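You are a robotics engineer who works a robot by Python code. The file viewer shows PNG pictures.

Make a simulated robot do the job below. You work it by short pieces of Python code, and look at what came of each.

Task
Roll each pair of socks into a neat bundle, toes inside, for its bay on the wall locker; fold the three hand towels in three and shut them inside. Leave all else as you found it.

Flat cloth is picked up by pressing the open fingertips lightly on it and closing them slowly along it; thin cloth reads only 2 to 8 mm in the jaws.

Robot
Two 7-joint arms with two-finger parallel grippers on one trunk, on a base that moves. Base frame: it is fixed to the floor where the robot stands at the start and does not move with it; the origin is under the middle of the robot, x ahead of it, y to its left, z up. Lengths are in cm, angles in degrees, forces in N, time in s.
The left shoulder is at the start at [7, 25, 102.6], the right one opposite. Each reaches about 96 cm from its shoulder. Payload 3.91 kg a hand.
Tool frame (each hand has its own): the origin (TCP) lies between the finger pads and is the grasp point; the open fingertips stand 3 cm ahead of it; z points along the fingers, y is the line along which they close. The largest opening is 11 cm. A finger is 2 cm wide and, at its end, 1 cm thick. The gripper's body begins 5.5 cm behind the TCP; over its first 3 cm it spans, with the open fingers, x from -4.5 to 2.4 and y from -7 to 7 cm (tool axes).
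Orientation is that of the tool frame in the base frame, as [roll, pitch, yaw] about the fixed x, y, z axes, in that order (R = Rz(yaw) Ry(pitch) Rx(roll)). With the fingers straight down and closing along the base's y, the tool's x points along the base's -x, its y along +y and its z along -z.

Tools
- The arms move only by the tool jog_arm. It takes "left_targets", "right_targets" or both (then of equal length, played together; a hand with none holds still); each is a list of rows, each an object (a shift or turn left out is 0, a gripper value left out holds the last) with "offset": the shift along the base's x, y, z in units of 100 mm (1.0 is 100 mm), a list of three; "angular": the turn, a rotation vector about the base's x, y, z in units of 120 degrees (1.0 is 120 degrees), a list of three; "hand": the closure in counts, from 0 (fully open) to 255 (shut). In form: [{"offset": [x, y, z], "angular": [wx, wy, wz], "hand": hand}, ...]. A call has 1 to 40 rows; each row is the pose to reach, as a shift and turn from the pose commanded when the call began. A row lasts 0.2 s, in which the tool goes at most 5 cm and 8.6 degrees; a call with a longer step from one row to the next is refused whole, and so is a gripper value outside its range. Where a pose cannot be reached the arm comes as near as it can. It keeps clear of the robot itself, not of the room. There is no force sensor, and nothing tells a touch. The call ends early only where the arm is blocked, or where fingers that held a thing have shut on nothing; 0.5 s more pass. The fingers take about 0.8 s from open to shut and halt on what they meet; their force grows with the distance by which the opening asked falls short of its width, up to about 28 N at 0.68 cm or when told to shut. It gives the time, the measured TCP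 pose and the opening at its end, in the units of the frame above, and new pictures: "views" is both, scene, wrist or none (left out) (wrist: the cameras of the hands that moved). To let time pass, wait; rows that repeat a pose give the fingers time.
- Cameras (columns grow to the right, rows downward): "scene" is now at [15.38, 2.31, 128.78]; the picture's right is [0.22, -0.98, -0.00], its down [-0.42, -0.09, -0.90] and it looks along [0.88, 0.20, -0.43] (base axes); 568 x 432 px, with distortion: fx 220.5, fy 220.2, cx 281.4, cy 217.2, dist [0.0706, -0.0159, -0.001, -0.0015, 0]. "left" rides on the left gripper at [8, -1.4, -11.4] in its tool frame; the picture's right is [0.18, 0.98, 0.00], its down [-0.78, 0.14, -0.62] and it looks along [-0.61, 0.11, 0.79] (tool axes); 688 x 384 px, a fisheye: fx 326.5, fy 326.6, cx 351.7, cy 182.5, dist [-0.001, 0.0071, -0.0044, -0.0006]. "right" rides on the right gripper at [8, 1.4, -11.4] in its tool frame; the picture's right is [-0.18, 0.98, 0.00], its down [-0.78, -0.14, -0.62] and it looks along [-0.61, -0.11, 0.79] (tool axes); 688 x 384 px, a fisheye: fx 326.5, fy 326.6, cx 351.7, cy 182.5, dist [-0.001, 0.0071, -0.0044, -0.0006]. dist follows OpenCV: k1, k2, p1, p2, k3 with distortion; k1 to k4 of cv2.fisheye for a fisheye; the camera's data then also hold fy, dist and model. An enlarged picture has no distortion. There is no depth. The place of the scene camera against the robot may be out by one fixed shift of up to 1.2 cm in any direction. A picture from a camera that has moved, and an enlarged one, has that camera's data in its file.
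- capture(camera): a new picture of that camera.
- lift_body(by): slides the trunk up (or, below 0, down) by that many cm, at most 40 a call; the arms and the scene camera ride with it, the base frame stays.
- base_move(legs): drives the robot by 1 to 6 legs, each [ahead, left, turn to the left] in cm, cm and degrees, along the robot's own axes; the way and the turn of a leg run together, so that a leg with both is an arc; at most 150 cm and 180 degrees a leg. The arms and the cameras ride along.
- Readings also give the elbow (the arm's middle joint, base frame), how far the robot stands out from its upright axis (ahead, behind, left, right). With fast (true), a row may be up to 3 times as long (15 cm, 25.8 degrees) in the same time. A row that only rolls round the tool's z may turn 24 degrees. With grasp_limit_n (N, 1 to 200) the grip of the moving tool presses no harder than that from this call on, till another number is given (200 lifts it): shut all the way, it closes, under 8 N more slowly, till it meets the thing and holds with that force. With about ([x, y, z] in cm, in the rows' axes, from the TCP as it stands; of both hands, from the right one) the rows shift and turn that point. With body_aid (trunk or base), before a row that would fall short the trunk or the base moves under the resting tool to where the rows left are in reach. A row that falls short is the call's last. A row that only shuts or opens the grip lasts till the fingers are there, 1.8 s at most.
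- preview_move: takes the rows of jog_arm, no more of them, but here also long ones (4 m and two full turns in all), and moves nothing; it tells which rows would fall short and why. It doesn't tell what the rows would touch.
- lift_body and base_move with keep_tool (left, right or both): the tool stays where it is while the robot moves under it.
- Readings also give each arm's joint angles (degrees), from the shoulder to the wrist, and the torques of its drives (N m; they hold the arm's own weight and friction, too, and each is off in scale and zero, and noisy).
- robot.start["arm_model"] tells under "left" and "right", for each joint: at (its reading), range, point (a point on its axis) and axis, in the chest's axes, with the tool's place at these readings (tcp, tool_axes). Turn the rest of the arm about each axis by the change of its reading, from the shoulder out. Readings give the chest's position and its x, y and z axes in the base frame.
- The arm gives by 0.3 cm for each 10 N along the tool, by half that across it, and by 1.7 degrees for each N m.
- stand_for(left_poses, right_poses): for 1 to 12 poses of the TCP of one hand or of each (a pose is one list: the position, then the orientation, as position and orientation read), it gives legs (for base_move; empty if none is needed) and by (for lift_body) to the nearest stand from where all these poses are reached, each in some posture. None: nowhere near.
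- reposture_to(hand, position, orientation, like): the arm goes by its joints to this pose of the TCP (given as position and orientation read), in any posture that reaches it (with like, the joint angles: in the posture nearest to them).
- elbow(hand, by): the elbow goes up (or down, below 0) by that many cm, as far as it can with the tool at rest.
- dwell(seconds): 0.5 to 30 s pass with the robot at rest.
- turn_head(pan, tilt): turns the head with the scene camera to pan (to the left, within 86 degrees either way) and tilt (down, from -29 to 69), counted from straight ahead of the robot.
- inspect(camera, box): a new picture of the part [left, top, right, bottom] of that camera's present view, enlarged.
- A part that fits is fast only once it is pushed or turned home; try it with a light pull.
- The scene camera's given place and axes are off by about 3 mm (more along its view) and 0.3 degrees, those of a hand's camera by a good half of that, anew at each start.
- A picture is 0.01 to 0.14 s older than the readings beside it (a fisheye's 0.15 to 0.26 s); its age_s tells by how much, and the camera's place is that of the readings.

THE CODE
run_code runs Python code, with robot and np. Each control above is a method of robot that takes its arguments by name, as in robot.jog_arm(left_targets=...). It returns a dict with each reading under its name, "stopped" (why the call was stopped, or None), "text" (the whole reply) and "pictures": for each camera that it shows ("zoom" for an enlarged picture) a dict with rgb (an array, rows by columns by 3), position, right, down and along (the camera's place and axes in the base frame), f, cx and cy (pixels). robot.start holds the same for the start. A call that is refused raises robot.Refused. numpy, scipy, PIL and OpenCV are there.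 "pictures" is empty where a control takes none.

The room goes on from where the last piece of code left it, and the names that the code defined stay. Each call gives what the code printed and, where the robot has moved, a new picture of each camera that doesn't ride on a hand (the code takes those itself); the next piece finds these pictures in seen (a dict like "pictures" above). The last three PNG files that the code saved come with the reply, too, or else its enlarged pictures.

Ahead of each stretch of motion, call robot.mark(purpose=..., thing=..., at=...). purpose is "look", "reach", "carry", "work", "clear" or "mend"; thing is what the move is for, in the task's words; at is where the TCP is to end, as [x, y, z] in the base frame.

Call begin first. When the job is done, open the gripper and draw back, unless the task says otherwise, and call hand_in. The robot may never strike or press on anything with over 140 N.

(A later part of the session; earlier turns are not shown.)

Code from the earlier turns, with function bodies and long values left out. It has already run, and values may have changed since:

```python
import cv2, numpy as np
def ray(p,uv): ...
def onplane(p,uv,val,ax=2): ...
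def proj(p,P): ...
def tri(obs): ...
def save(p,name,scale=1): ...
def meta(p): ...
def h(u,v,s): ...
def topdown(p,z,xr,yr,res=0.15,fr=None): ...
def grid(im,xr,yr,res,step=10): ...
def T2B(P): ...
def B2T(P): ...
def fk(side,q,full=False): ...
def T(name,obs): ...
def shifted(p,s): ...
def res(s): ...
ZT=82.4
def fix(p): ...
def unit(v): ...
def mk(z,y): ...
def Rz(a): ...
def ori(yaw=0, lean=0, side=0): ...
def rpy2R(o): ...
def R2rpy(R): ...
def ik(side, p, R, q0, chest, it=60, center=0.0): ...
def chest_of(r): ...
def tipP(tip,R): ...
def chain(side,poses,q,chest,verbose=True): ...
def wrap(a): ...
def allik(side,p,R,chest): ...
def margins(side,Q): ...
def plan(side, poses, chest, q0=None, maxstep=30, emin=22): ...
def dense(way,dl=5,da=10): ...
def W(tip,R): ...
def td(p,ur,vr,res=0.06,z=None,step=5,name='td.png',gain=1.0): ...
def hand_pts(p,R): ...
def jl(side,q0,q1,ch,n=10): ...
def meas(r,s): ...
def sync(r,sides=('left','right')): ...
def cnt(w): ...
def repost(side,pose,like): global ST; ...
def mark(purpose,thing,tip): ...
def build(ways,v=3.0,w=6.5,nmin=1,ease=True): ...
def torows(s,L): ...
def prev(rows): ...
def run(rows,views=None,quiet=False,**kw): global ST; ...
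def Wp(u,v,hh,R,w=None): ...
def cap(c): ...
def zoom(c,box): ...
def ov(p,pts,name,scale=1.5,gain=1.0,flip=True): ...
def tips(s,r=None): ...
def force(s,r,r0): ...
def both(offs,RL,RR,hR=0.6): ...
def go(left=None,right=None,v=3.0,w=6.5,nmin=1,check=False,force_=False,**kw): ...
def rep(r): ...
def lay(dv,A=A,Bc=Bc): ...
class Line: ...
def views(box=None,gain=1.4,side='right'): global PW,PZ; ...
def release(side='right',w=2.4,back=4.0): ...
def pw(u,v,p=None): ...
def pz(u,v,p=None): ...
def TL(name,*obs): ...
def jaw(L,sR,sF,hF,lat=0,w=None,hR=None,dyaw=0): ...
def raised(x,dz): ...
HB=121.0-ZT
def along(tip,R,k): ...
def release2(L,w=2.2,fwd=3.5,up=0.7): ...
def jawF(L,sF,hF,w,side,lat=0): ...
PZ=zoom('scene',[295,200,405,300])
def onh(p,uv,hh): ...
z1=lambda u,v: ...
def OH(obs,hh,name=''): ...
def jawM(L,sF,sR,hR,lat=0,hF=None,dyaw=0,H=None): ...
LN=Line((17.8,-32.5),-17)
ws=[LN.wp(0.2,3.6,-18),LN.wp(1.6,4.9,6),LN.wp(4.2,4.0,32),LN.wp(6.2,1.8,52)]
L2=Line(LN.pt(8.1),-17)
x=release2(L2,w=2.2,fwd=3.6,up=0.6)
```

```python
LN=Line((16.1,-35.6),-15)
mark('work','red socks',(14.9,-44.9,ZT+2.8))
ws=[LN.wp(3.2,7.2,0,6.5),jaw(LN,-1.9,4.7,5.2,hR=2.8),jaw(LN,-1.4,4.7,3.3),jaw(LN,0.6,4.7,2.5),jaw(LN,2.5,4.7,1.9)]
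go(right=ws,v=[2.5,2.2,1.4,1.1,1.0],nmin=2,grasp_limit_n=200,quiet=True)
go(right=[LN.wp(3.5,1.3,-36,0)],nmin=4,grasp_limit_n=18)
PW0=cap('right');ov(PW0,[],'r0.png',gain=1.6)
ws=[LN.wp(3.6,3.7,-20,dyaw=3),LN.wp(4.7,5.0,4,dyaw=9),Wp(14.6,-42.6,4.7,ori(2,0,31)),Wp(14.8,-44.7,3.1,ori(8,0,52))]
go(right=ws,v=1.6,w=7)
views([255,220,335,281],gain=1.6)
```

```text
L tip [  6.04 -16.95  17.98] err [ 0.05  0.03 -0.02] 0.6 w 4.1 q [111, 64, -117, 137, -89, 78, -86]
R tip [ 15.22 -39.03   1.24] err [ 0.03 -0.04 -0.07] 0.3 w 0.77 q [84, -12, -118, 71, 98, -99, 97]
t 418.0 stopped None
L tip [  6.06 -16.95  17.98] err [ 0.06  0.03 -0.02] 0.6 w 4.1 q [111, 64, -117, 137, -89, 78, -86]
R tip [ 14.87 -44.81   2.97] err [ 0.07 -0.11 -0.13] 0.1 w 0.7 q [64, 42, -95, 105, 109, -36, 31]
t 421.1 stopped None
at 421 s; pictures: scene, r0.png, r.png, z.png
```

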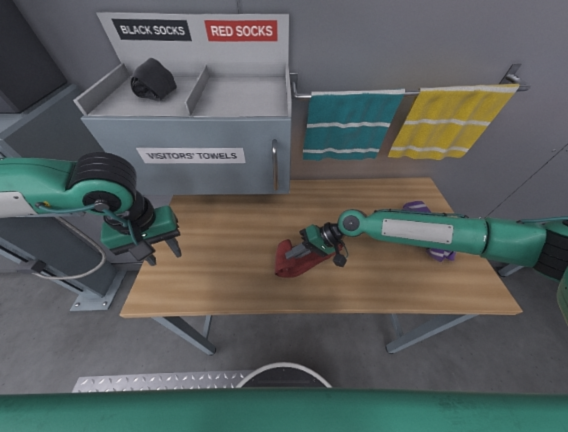

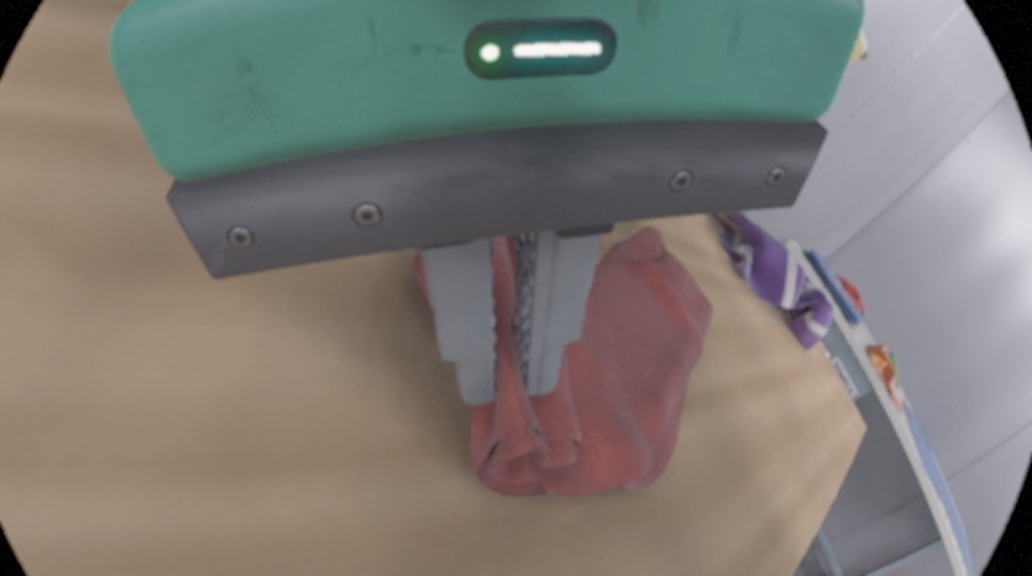

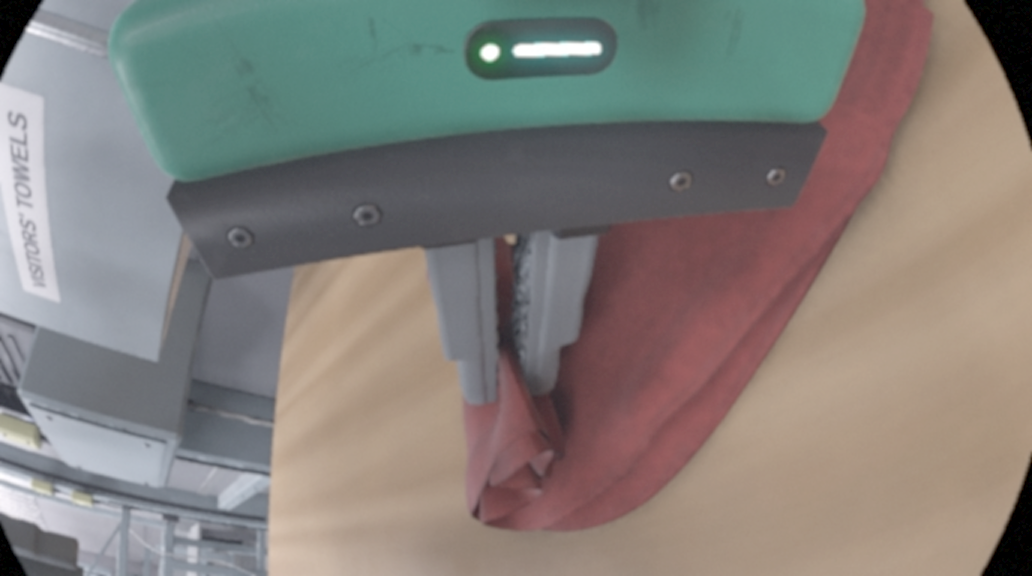

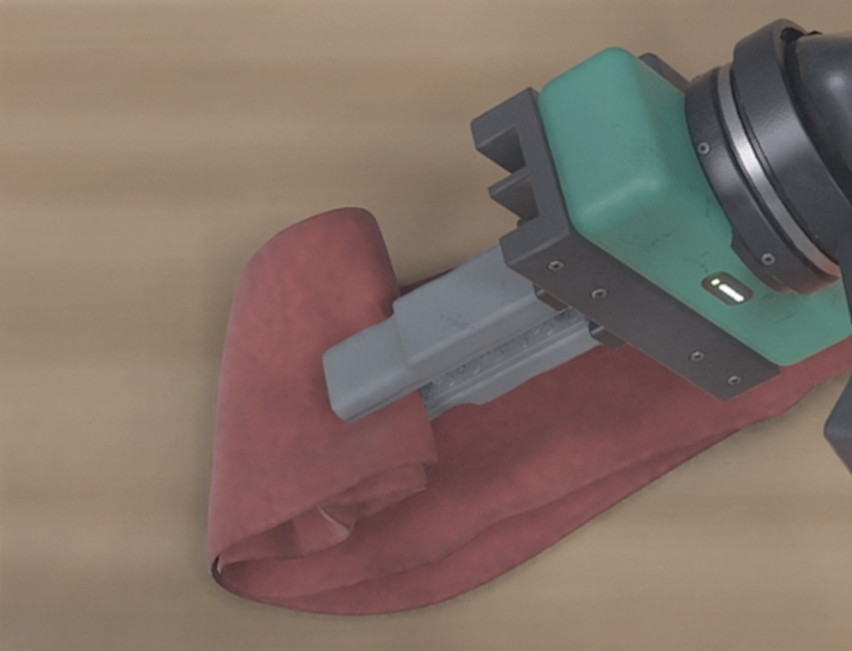

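```python
L2=Line((14.8,-44.7),9)
mark('clear','red socks',np.r_[L2.pt(1),ZT+8])
go(right=[L2.wp(0.3,2.4,52)],v=1.4,quiet=True)
x=release2(L2,w=2.4,fwd=3.7,up=0.7)
go(right=x+[L2.wp(2.5,8.5,22,5.5,dyaw=6)],v=[1.5,1.3,2.2],nmin=[3,2,2],grasp_limit_n=200)
views([262,218,352,286],gain=1.6)
td(PZ,(6,30),(-66,-36),res=0.035,z=ZT+1.5,step=2,gain=1.6)
```

```text
L tip [  6.05 -16.92  17.96] err [ 0.05  0.07 -0.04] 0.6 w 4.1 q [111, 64, -117, 137, -89, 78, -86]
R tip [ 15.28 -47.24   8.37] err [ 0.08 -0.06 -0.12] 0.3 w 5.45 q [86, 34, -104, 111, 92, -57, 58]
t 424.8 stopped None
at 425 s; pictures: scene, r.png, z.png, td.png
```

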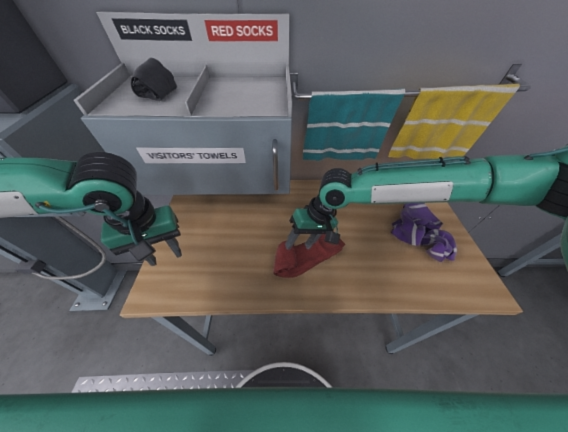

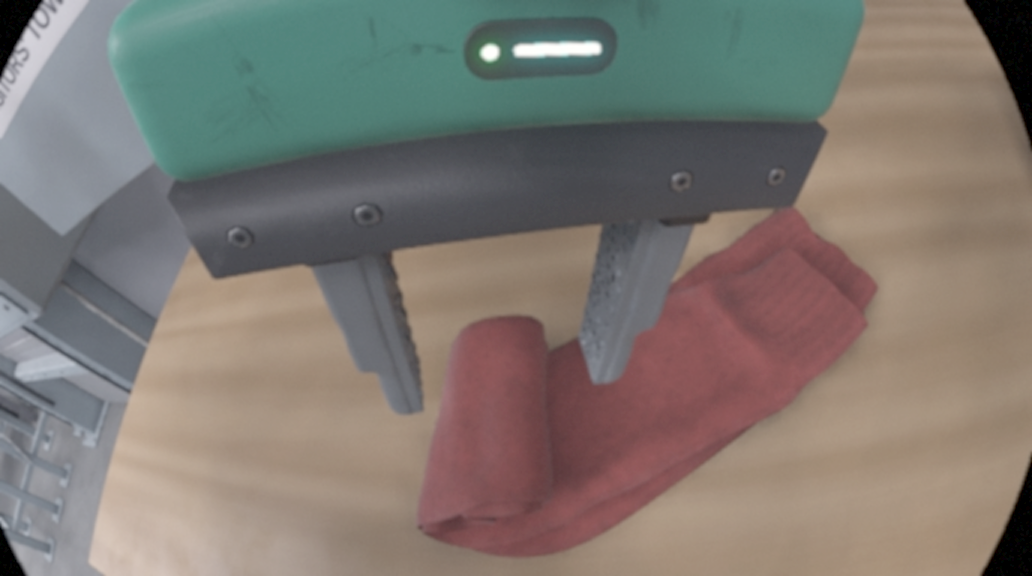

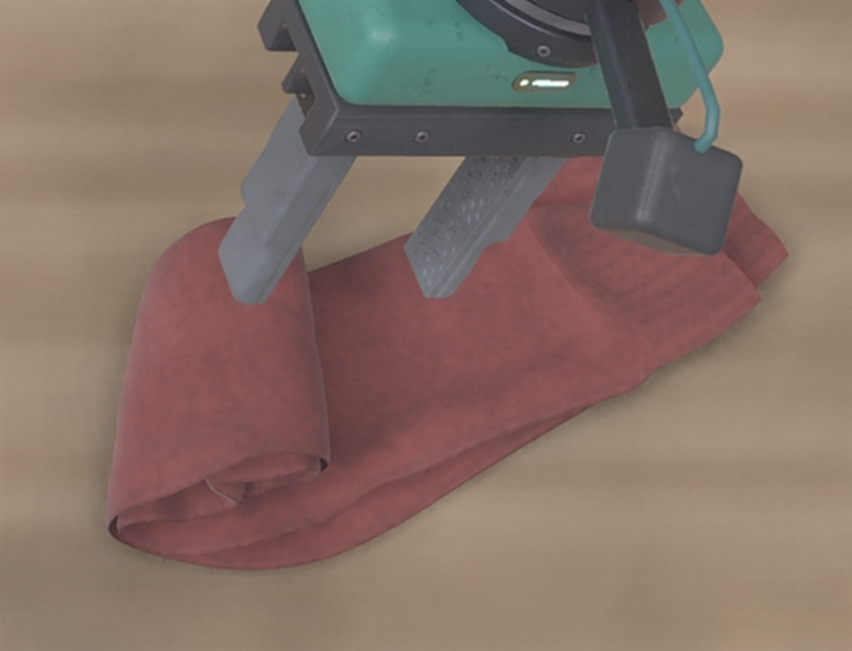

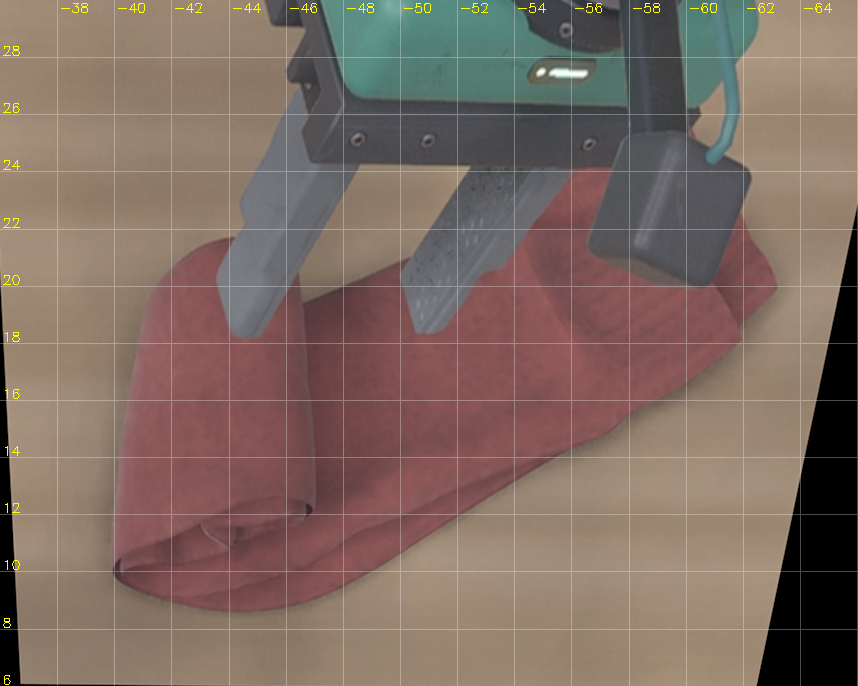

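```python
LN=Line((15.4,-40.4),0)
mark('work','red socks',(16.1,-50.2,ZT+3))
ws=[LN.wp(3.4,7.8,0,6.8,dyaw=4),jaw(LN,-1.9,4.9,5.6,hR=2.8),jaw(LN,-1.4,4.9,3.7),jaw(LN,0.7,4.9,2.8),jaw(LN,2.7,4.9,2.1)]
go(right=ws,v=[2.5,2.2,1.4,1.1,1.0],nmin=2,grasp_limit_n=200,quiet=True)
go(right=[LN.wp(3.7,1.35,-36,0)],nmin=4,grasp_limit_n=18)
PW0=cap('right');ov(PW0,[],'r0.png',gain=1.6)
ws=[LN.wp(3.8,3.8,-20,dyaw=4),Wp(15.2,-45.4,5.2,ori(12,0,4)),Wp(15.4,-47.9,4.9,ori(22,0,31)),Wp(16.1,-50.0,3.4,ori(29,0,52))]
go(right=ws,v=1.6,w=7)
views([268,218,348,279],gain=1.6)
```

```text
L tip [  6.04 -16.94  17.97] err [ 0.04  0.05 -0.03] 0.6 w 4.1 q [112, 64, -117, 137, -89, 78, -86]
R tip [ 15.4  -44.16   1.28] err [-0.01 -0.06 -0.08] 0.3 w 1.22 q [88, -6, -122, 84, 91, -95, 90]
t 429.1 stopped None
L tip [  6.04 -16.94  17.97] err [ 0.04  0.05 -0.03] 0.6 w 4.1 q [111, 64, -117, 137, -90, 78, -86]
R tip [ 16.16 -50.05   3.38] err [ 0.06 -0.05 -0.02] 0.1 w 1.04 q [67, 40, -93, 92, 126, -60, 2]
t 432.5 stopped None
at 433 s; pictures: scene, r0.png, r.png, z.png
```

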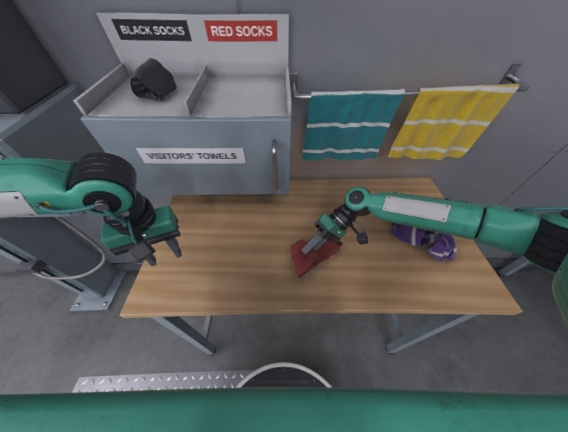

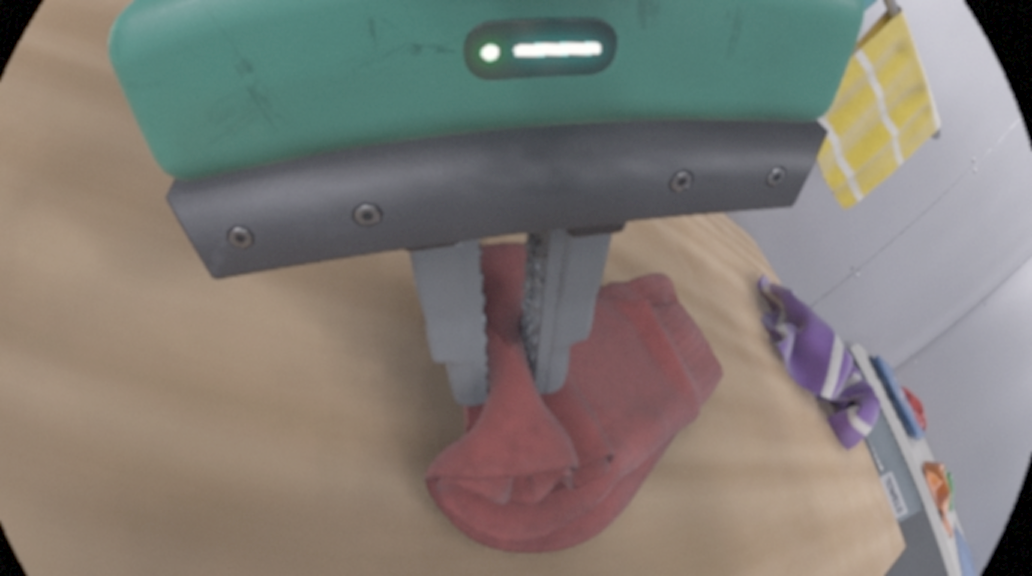

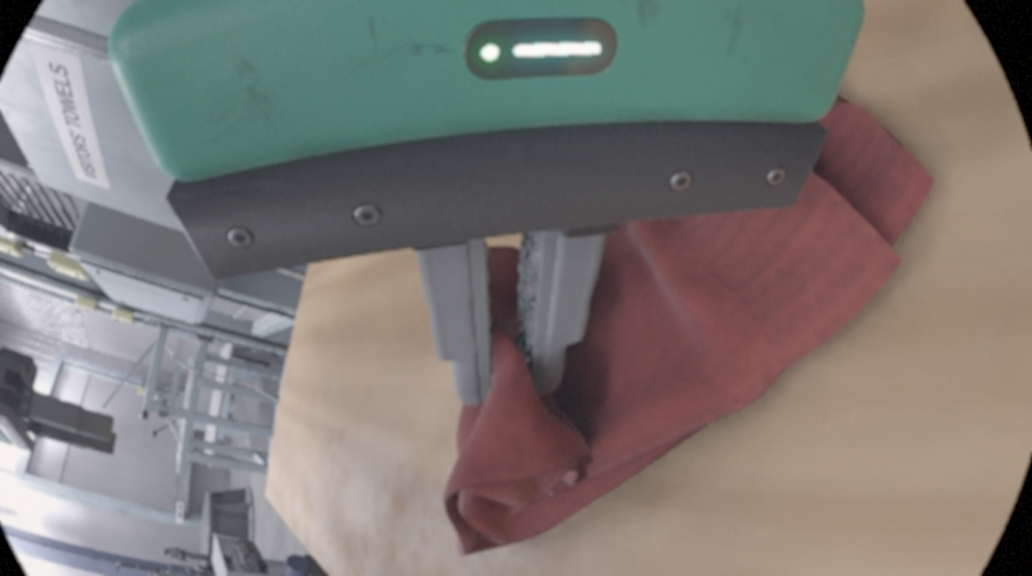

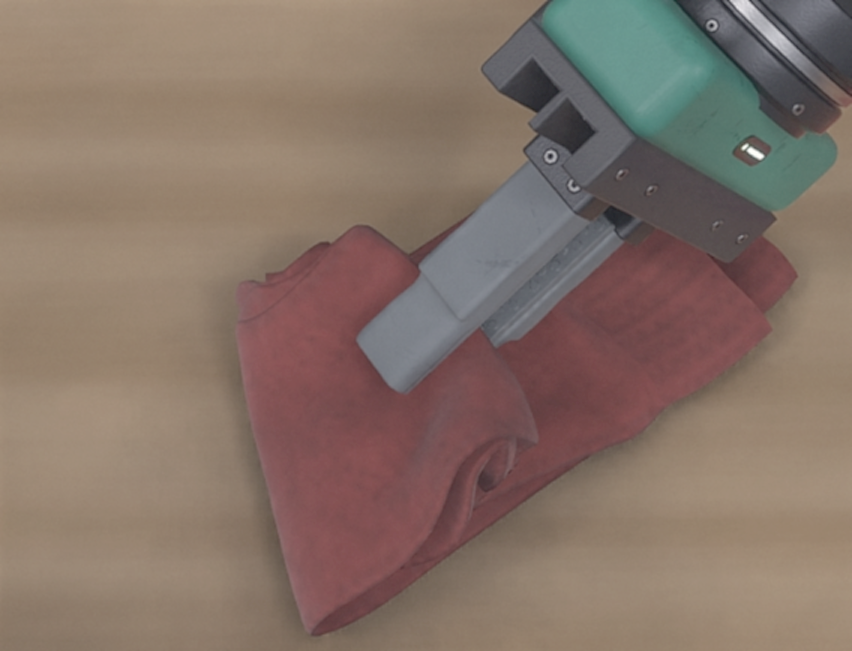

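```python
L2=Line((16.1,-50.0),29)
mark('clear','red socks',np.r_[L2.pt(1),ZT+9])
go(right=[L2.wp(-0.7,2.9,52)],v=1.4,quiet=True)
x=release2(L2,w=2.7,fwd=4.0,up=0.8)
go(right=x+[L2.wp(2.0,9.2,22,6.0,dyaw=0)],v=[1.5,1.3,2.2],nmin=[3,2,2],grasp_limit_n=200)
views([275,218,355,279],gain=1.6)
td(PZ,(6,30),(-66,-40),res=0.035,z=ZT+1.5,step=2,gain=1.6)
```

```text
L tip [  6.04 -16.96  17.97] err [ 0.05  0.03 -0.03] 0.6 w 4.1 q [111, 64, -117, 137, -90, 78, -86]
R tip [ 17.12 -51.67   9.13] err [ 0.04  0.08 -0.06] 0.4 w 6.01 q [86, 38, -103, 106, 101, -63, 34]
t 436.9 stopped None
at 437 s; pictures: scene, r.png, z.png, td.png
```

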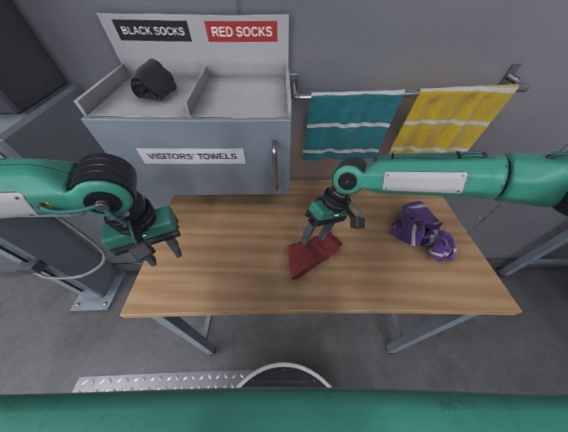

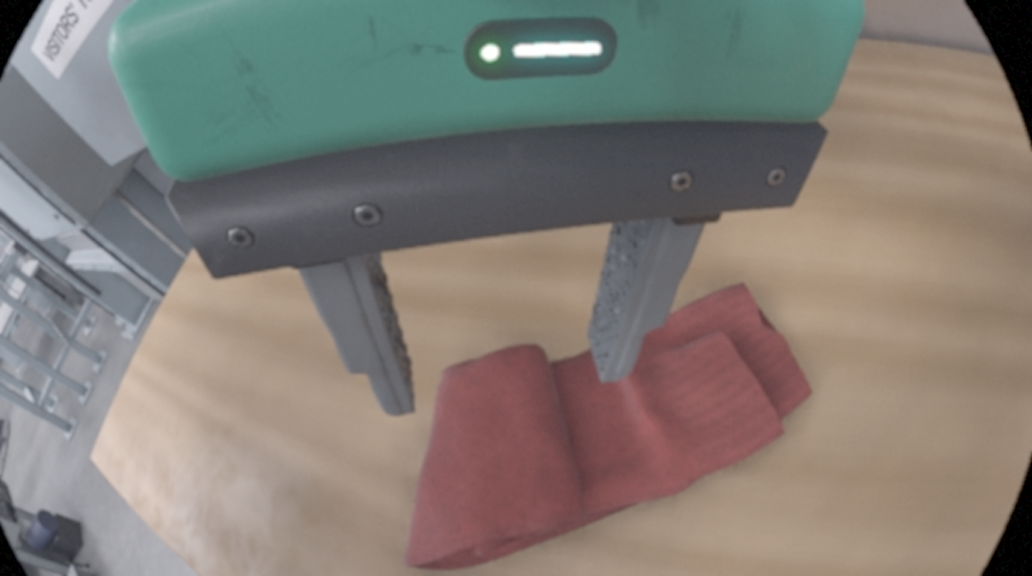

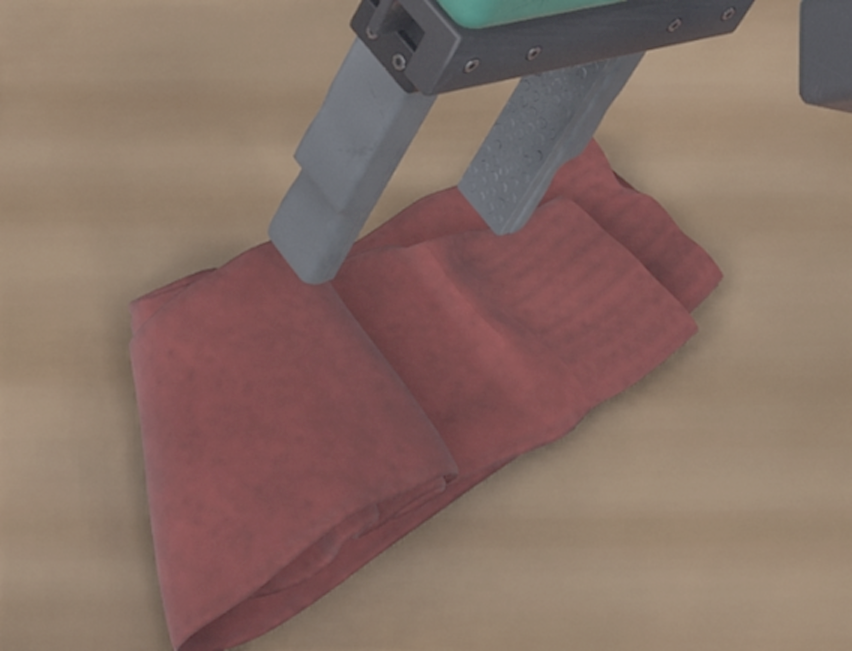

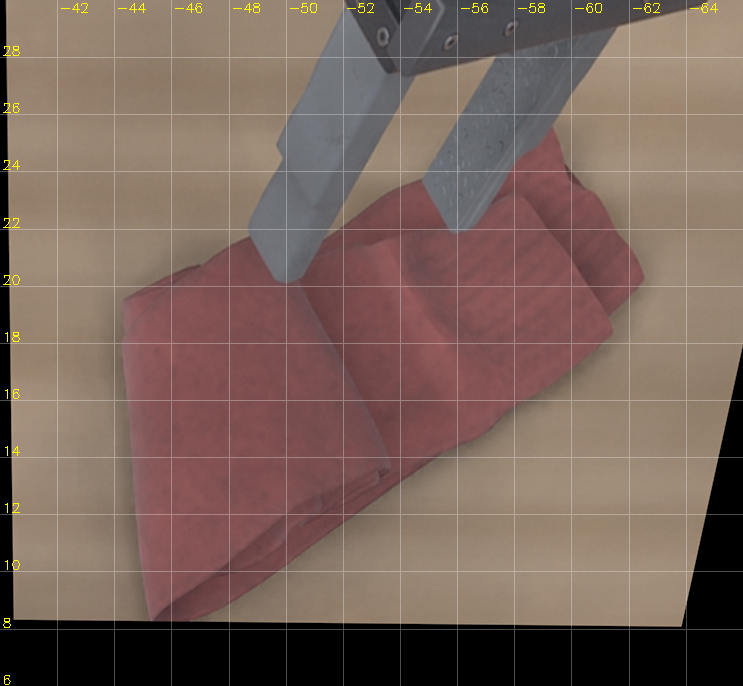

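```python
LN=Line((13.8,-45.1),27)
mark('work','red socks',np.r_[LN.pt(10.6),ZT+3])
ws=[LN.wp(3.9,8.4,-2,7.8),jaw(LN,-2.5,5.8,5.8,hR=2.8),jaw(LN,-2.0,5.8,3.9),jaw(LN,0.7,5.8,3.0),jaw(LN,3.4,5.9,2.2)]
go(right=ws,v=[2.5,2.2,1.4,1.1,1.0],nmin=2,grasp_limit_n=200,quiet=True)
go(right=[LN.wp(4.5,1.4,-37,0)],nmin=4,grasp_limit_n=18)
PW0=cap('right');ov(PW0,[],'r0.png',gain=1.6)
ws=[LN.wp(4.6,3.8,-20),LN.wp(5.8,5.3,4),LN.wp(8.4,5.1,31,lat=0.1),LN.wp(10.6,3.7,52,lat=0.2,dyaw=-1)]
go(right=ws,v=1.6,w=7)
views([282,215,362,276],gain=1.6)
```

```text
L tip [  6.05 -16.94  17.98] err [ 0.05  0.04 -0.02] 0.6 w 4.1 q [111, 64, -117, 137, -89, 78, -86]
R tip [ 15.81 -49.04   1.36] err [-0.04  0.07 -0.05] 0.1 w 1.42 q [90, 0, -126, 100, 74, -92, 77]
t 441.7 stopped None
L tip [  6.05 -16.98  17.99] err [ 0.05  0.   -0.01] 0.6 w 4.1 q [111, 64, -117, 137, -90, 78, -86]
R tip [ 18.79 -54.38   3.57] err [-0.02  0.06 -0.14] 0.5 w 1.3 q [68, 44, -93, 89, 129, -61, -2]
t 444.9 stopped None
at 445 s; pictures: scene, r0.png, r.png, z.png
```

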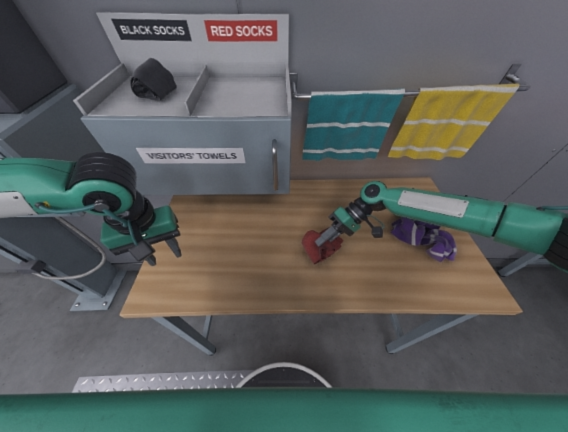

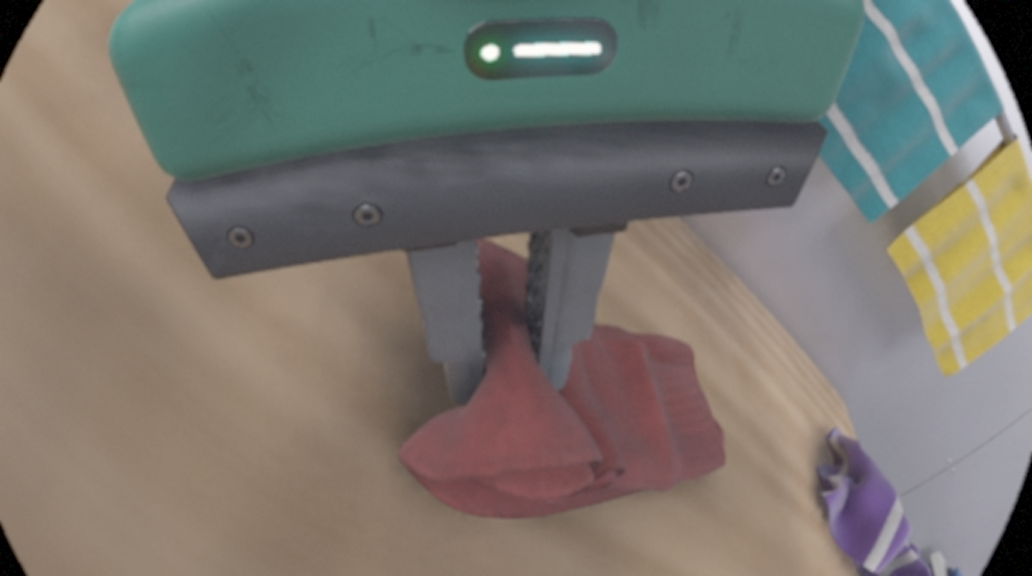

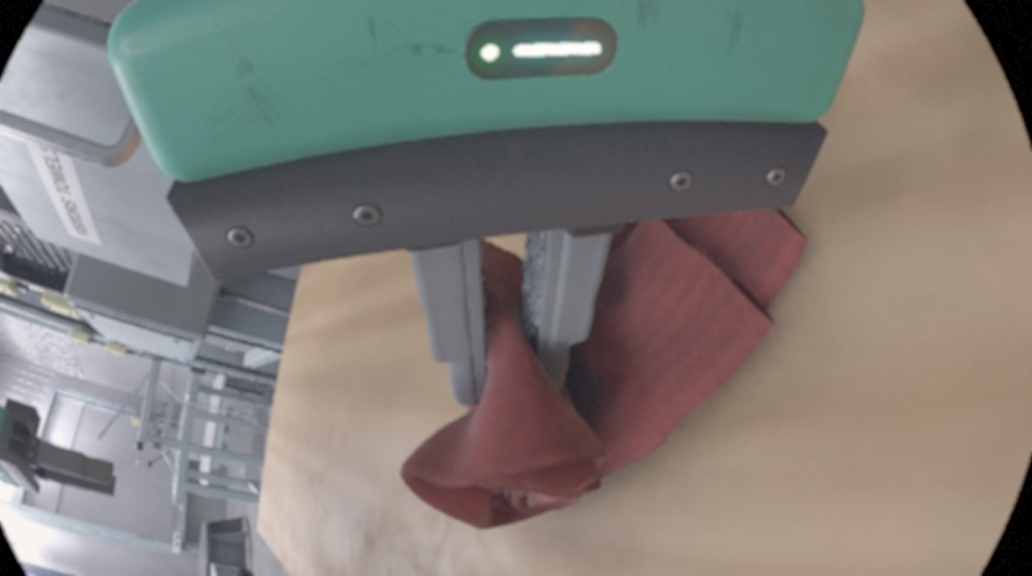

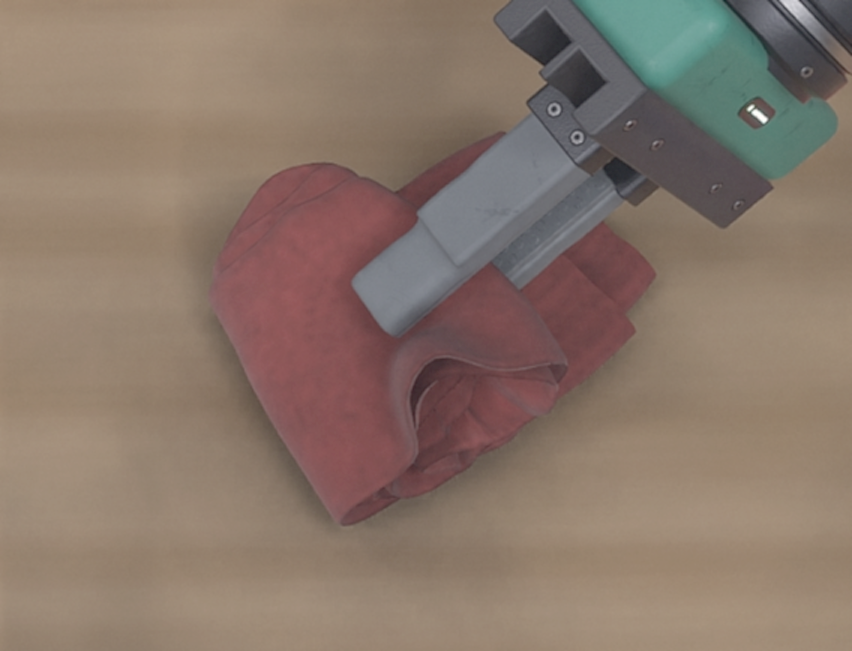

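```python
L2=Line(LN.pt(10.6,0.2),26)
mark('clear','red socks',np.r_[L2.pt(1),ZT+10])
go(right=[L2.wp(0.1,3.1,52)],v=1.4,quiet=True)
x=release2(L2,w=3.0,fwd=4.2,up=0.9)
go(right=x+[L2.wp(2.0,10.2,20,8.0,dyaw=0)],v=[1.5,1.3,2.2],nmin=[3,2,2],grasp_limit_n=200)
views([285,215,365,276],gain=1.6)
td(PZ,(6,30),(-68,-44),res=0.035,z=ZT+2.0,step=2,gain=1.6)
```

```text
L tip [  6.05 -16.92  17.97] err [ 0.05  0.07 -0.03] 0.6 w 4.1 q [112, 64, -117, 137, -89, 78, -86]
R tip [ 19.69 -56.2   10.13] err [ 0.01  0.05 -0.07] 0.3 w 7.99 q [89, 42, -104, 104, 103, -65, 31]
t 448.6 stopped None
at 449 s; pictures: scene, r.png, z.png, td.png
```

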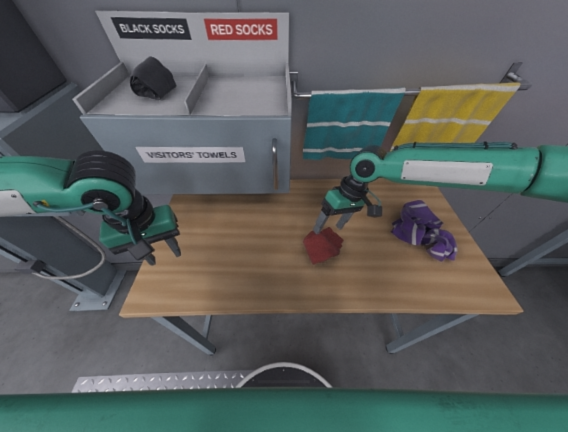

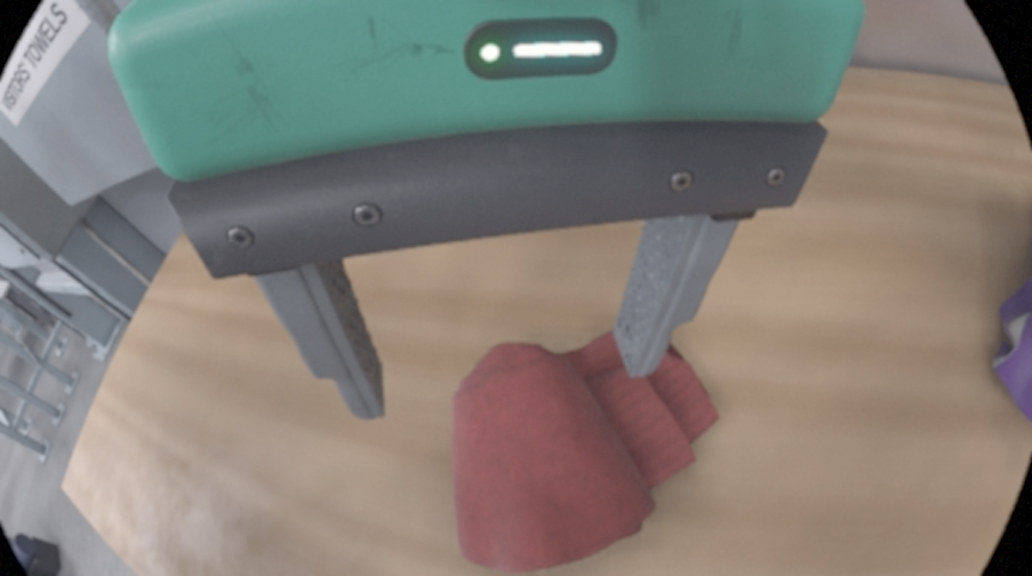

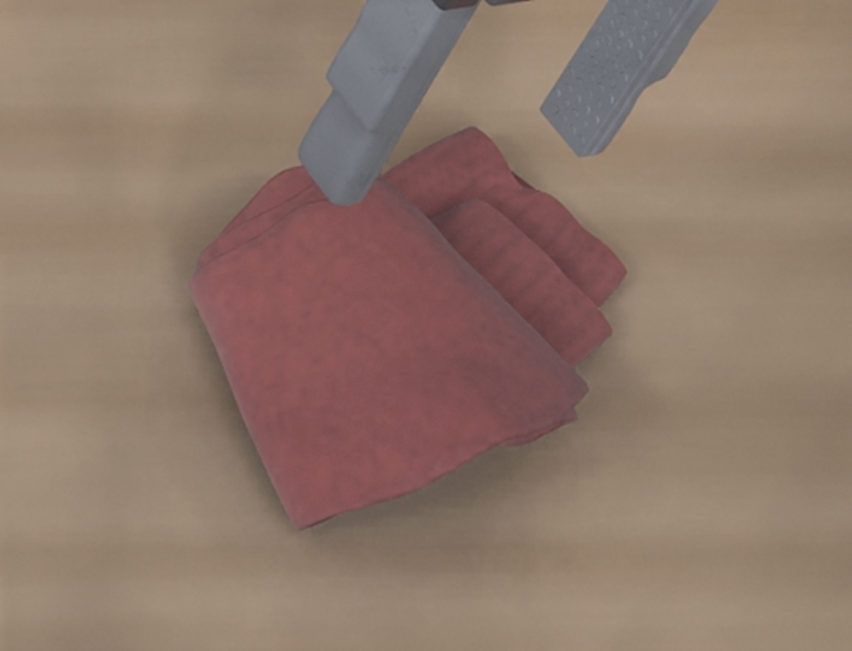

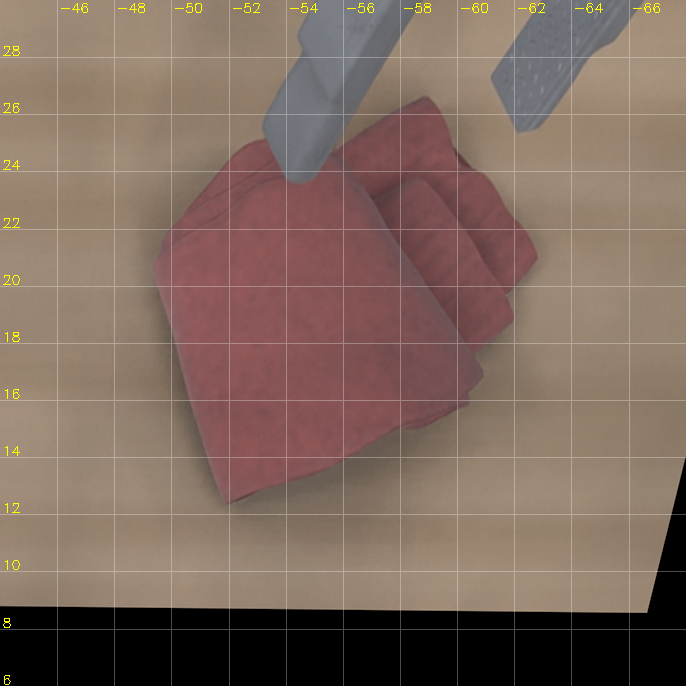

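```python
LN=Line((17.0,-50.5),26)
mark('work','red socks',np.r_[LN.pt(11,0.8),ZT+3.8])
ws=[LN.wp(4.0,9.2,-4,8.4),jaw(LN,-2.2,6.2,6.6,hR=3.0),jaw(LN,-1.7,6.2,4.6),jaw(LN,1.0,6.2,3.4),jaw(LN,3.7,6.3,2.4)]
go(right=ws,v=[2.5,2.2,1.4,1.1,1.0],nmin=2,grasp_limit_n=200,quiet=True)
go(right=[LN.wp(4.8,1.5,-38,0)],nmin=4,grasp_limit_n=16)
PW0=cap('right');ov(PW0,[],'r0.png',gain=1.6)
ws=[LN.wp(5.0,3.8,-20),LN.wp(6.2,5.3,5,dyaw=1,lat=0.2),LN.wp(8.7,5.3,33,dyaw=3,lat=0.5),LN.wp(11.0,4.3,53,lat=0.8,dyaw=4)]
go(right=ws,v=1.6,w=7)
views([295,208,375,269],gain=1.6)
```

```text
L tip [  6.03 -16.95  17.98] err [ 0.04  0.03 -0.02] 0.6 w 4.1 q [111, 64, -117, 137, -89, 78, -86]
R tip [ 19.15 -54.76   1.54] err [0.04 0.06 0.04] 0.3 w 1.49 q [91, 8, -127, 101, 70, -91, 73]
t 453.7 stopped None
L tip [  6.06 -16.96  17.97] err [ 0.06  0.02 -0.03] 0.6 w 4.1 q [111, 64, -117, 137, -89, 78, -86]
R tip [ 22.61 -60.01   4.21] err [ 0.06  0.02 -0.1 ] 0.4 w 1.28 q [70, 43, -93, 78, 134, -73, -12]
t 457.4 stopped None
at 458 s; pictures: scene, r0.png, r.png, z.png
```

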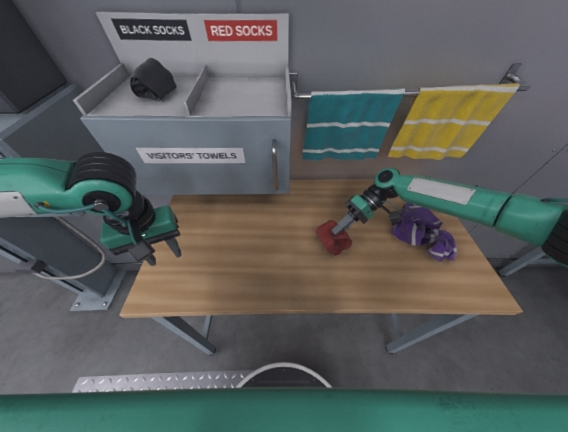

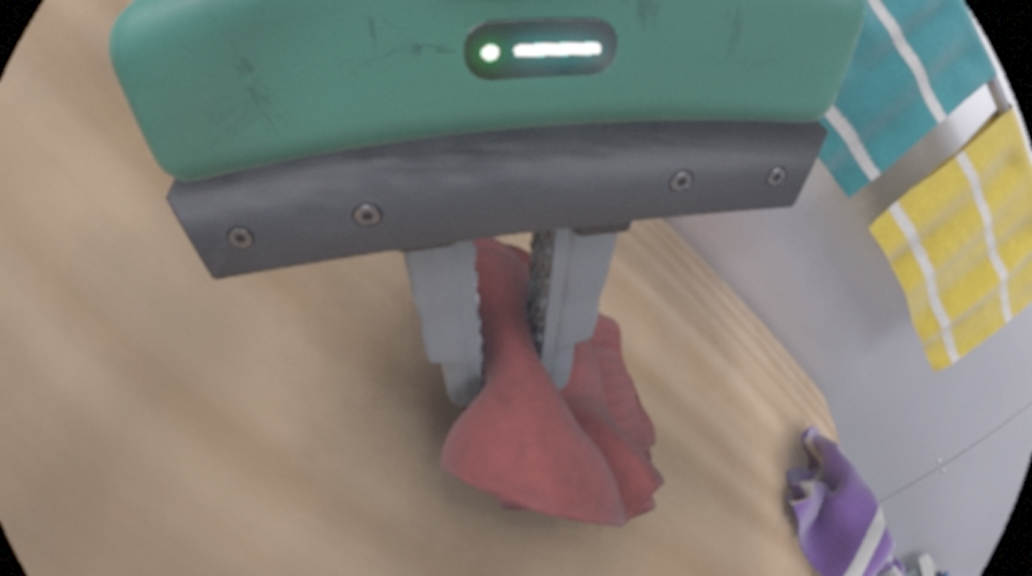

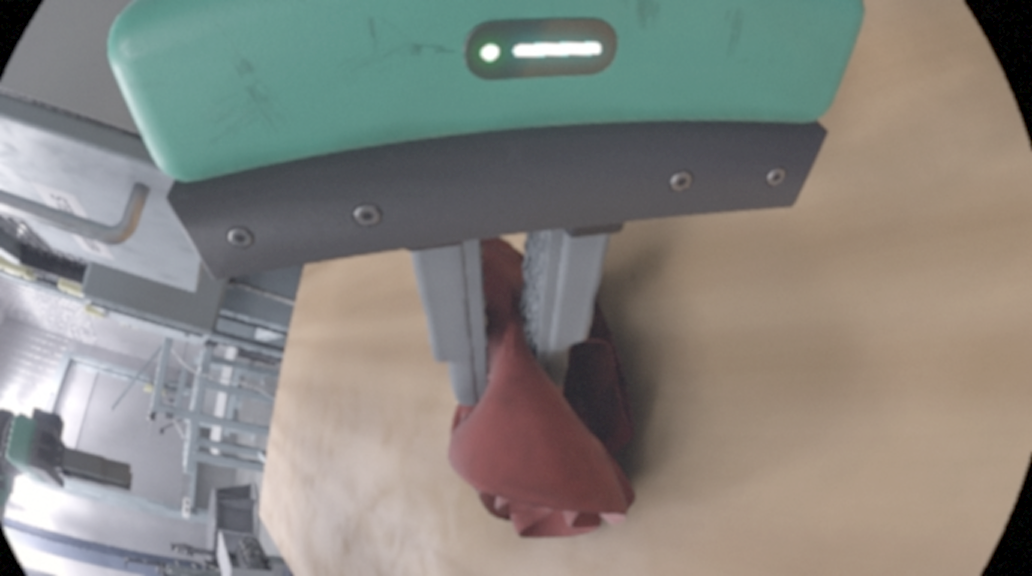

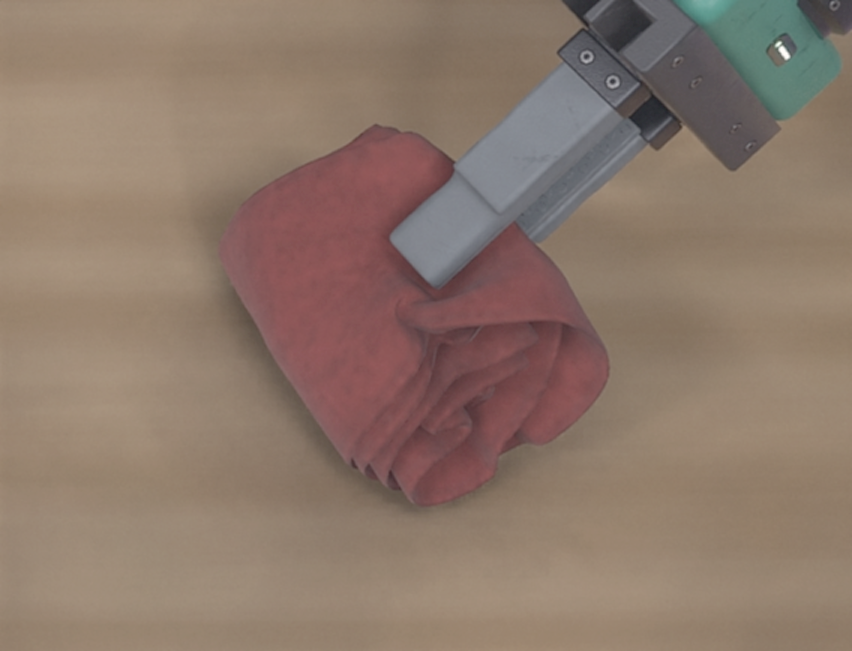

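```python
L2=Line(LN.pt(11.0,0.8),30)
mark('clear','red socks',np.r_[L2.pt(1),ZT+11])
go(right=[L2.wp(-0.2,3.5,53)],v=1.4,quiet=True)
x=release2(L2,w=3.2,fwd=4.5,up=1.0)
go(right=x+[L2.wp(2.0,10.8,18,10.0,dyaw=0)],v=[1.5,1.3,2.2],nmin=[3,2,2],grasp_limit_n=200)
views([298,208,378,269],gain=1.6)
td(PZ,(10,34),(-72,-48),res=0.035,z=ZT+2.5,step=2,gain=1.6)
```

```text
L tip [  6.03 -16.93  17.97] err [ 0.03  0.05 -0.03] 0.6 w 4.1 q [111, 64, -117, 137, -89, 78, -86]
R tip [ 23.55 -61.76  10.8 ] err [-0.01  0.01  0.01] 0.4 w 9.99 q [90, 44, -104, 98, 105, -70, 18]
t 461.7 stopped None
at 462 s; pictures: scene, r.png, z.png, td.png
```

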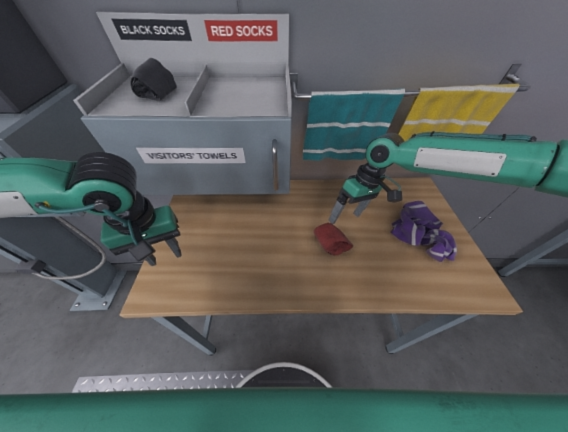

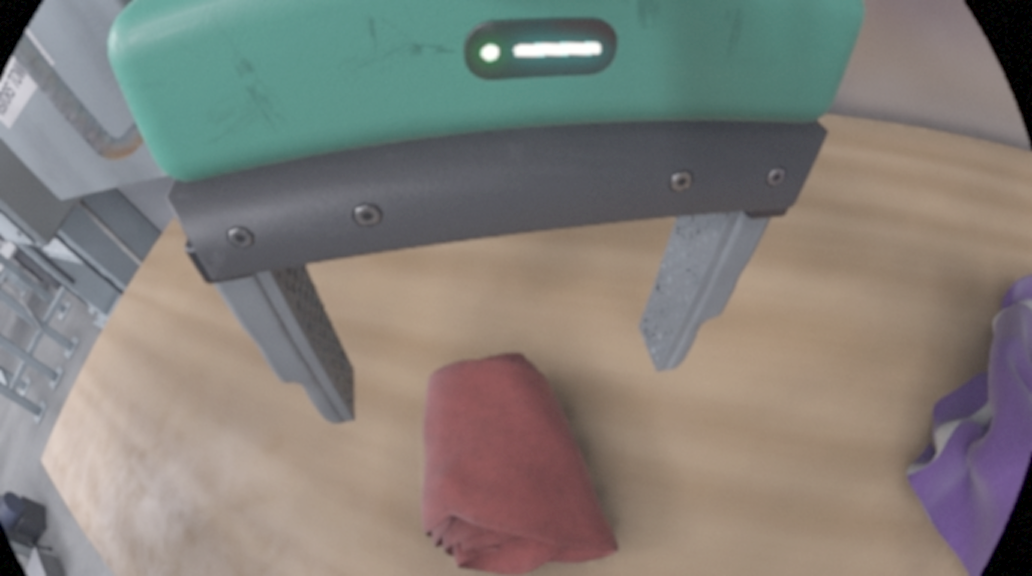

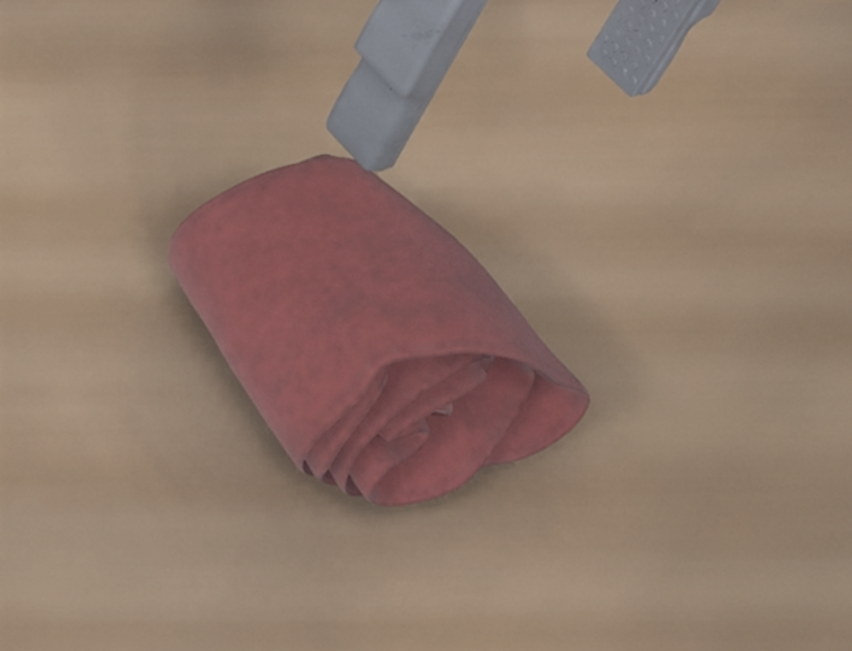

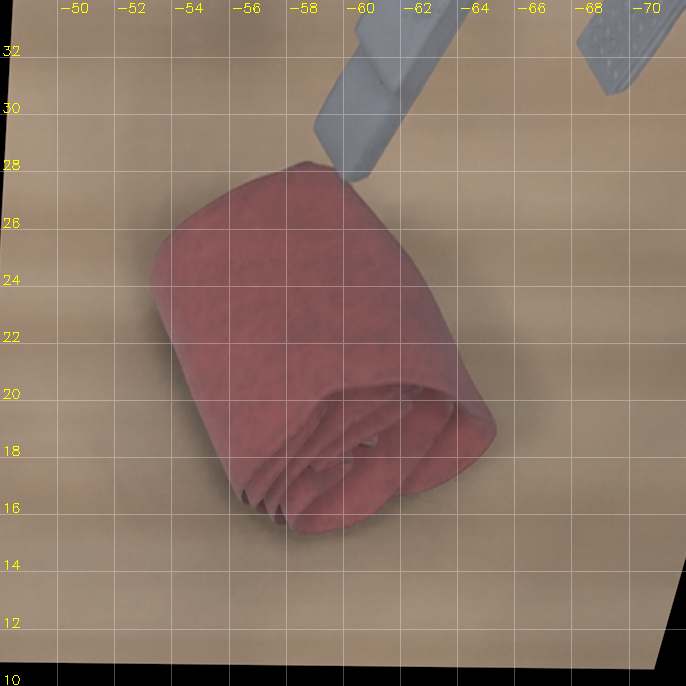

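```python
Rg=ori(28,22,0)
mark('reach','red socks',(22.5,-58.3,ZT+0.6))
go(right=[Wp(21.6,-59.0,7.0,ori(28,14,3),11),Wp(22.5,-58.3,0.6,Rg,11)],v=[2.2,1.8],grasp_limit_n=200,quiet=True)
go(right=[Wp(22.5,-58.3,0.75,Rg,0)],nmin=6,grasp_limit_n=5)
mark('carry','red socks',(43,-33.7,ZT+HB+1))
go(right=[Wp(21.5,-57.5,6,Rg),Wp(18,-53,20,ori(22,23,0))],v=[1.8,3.2])
views(gain=1.6)
```

```text
L tip [  6.05 -16.95  17.97] err [ 0.05  0.04 -0.03] 0.6 w 4.1 q [111, 64, -117, 137, -89, 78, -86]
R tip [ 22.55 -58.33   0.7 ] err [ 0.04 -0.03 -0.05] 0.2 w 2.74 q [83, 42, -113, 112, 53, -53, 56]
t 470.3 stopped None
L tip [  6.08 -16.98  17.98] err [ 0.08 -0.   -0.02] 0.6 w 4.1 q [111, 64, -117, 137, -90, 78, -86]
R tip [ 18.11 -53.01  19.95] err [ 0.1  -0.01 -0.05] 0.2 w 2.27 q [100, 39, -103, 127, 70, -71, 70]
t 472.5 stopped None
at 473 s; pictures: scene, r.png, z.png
```

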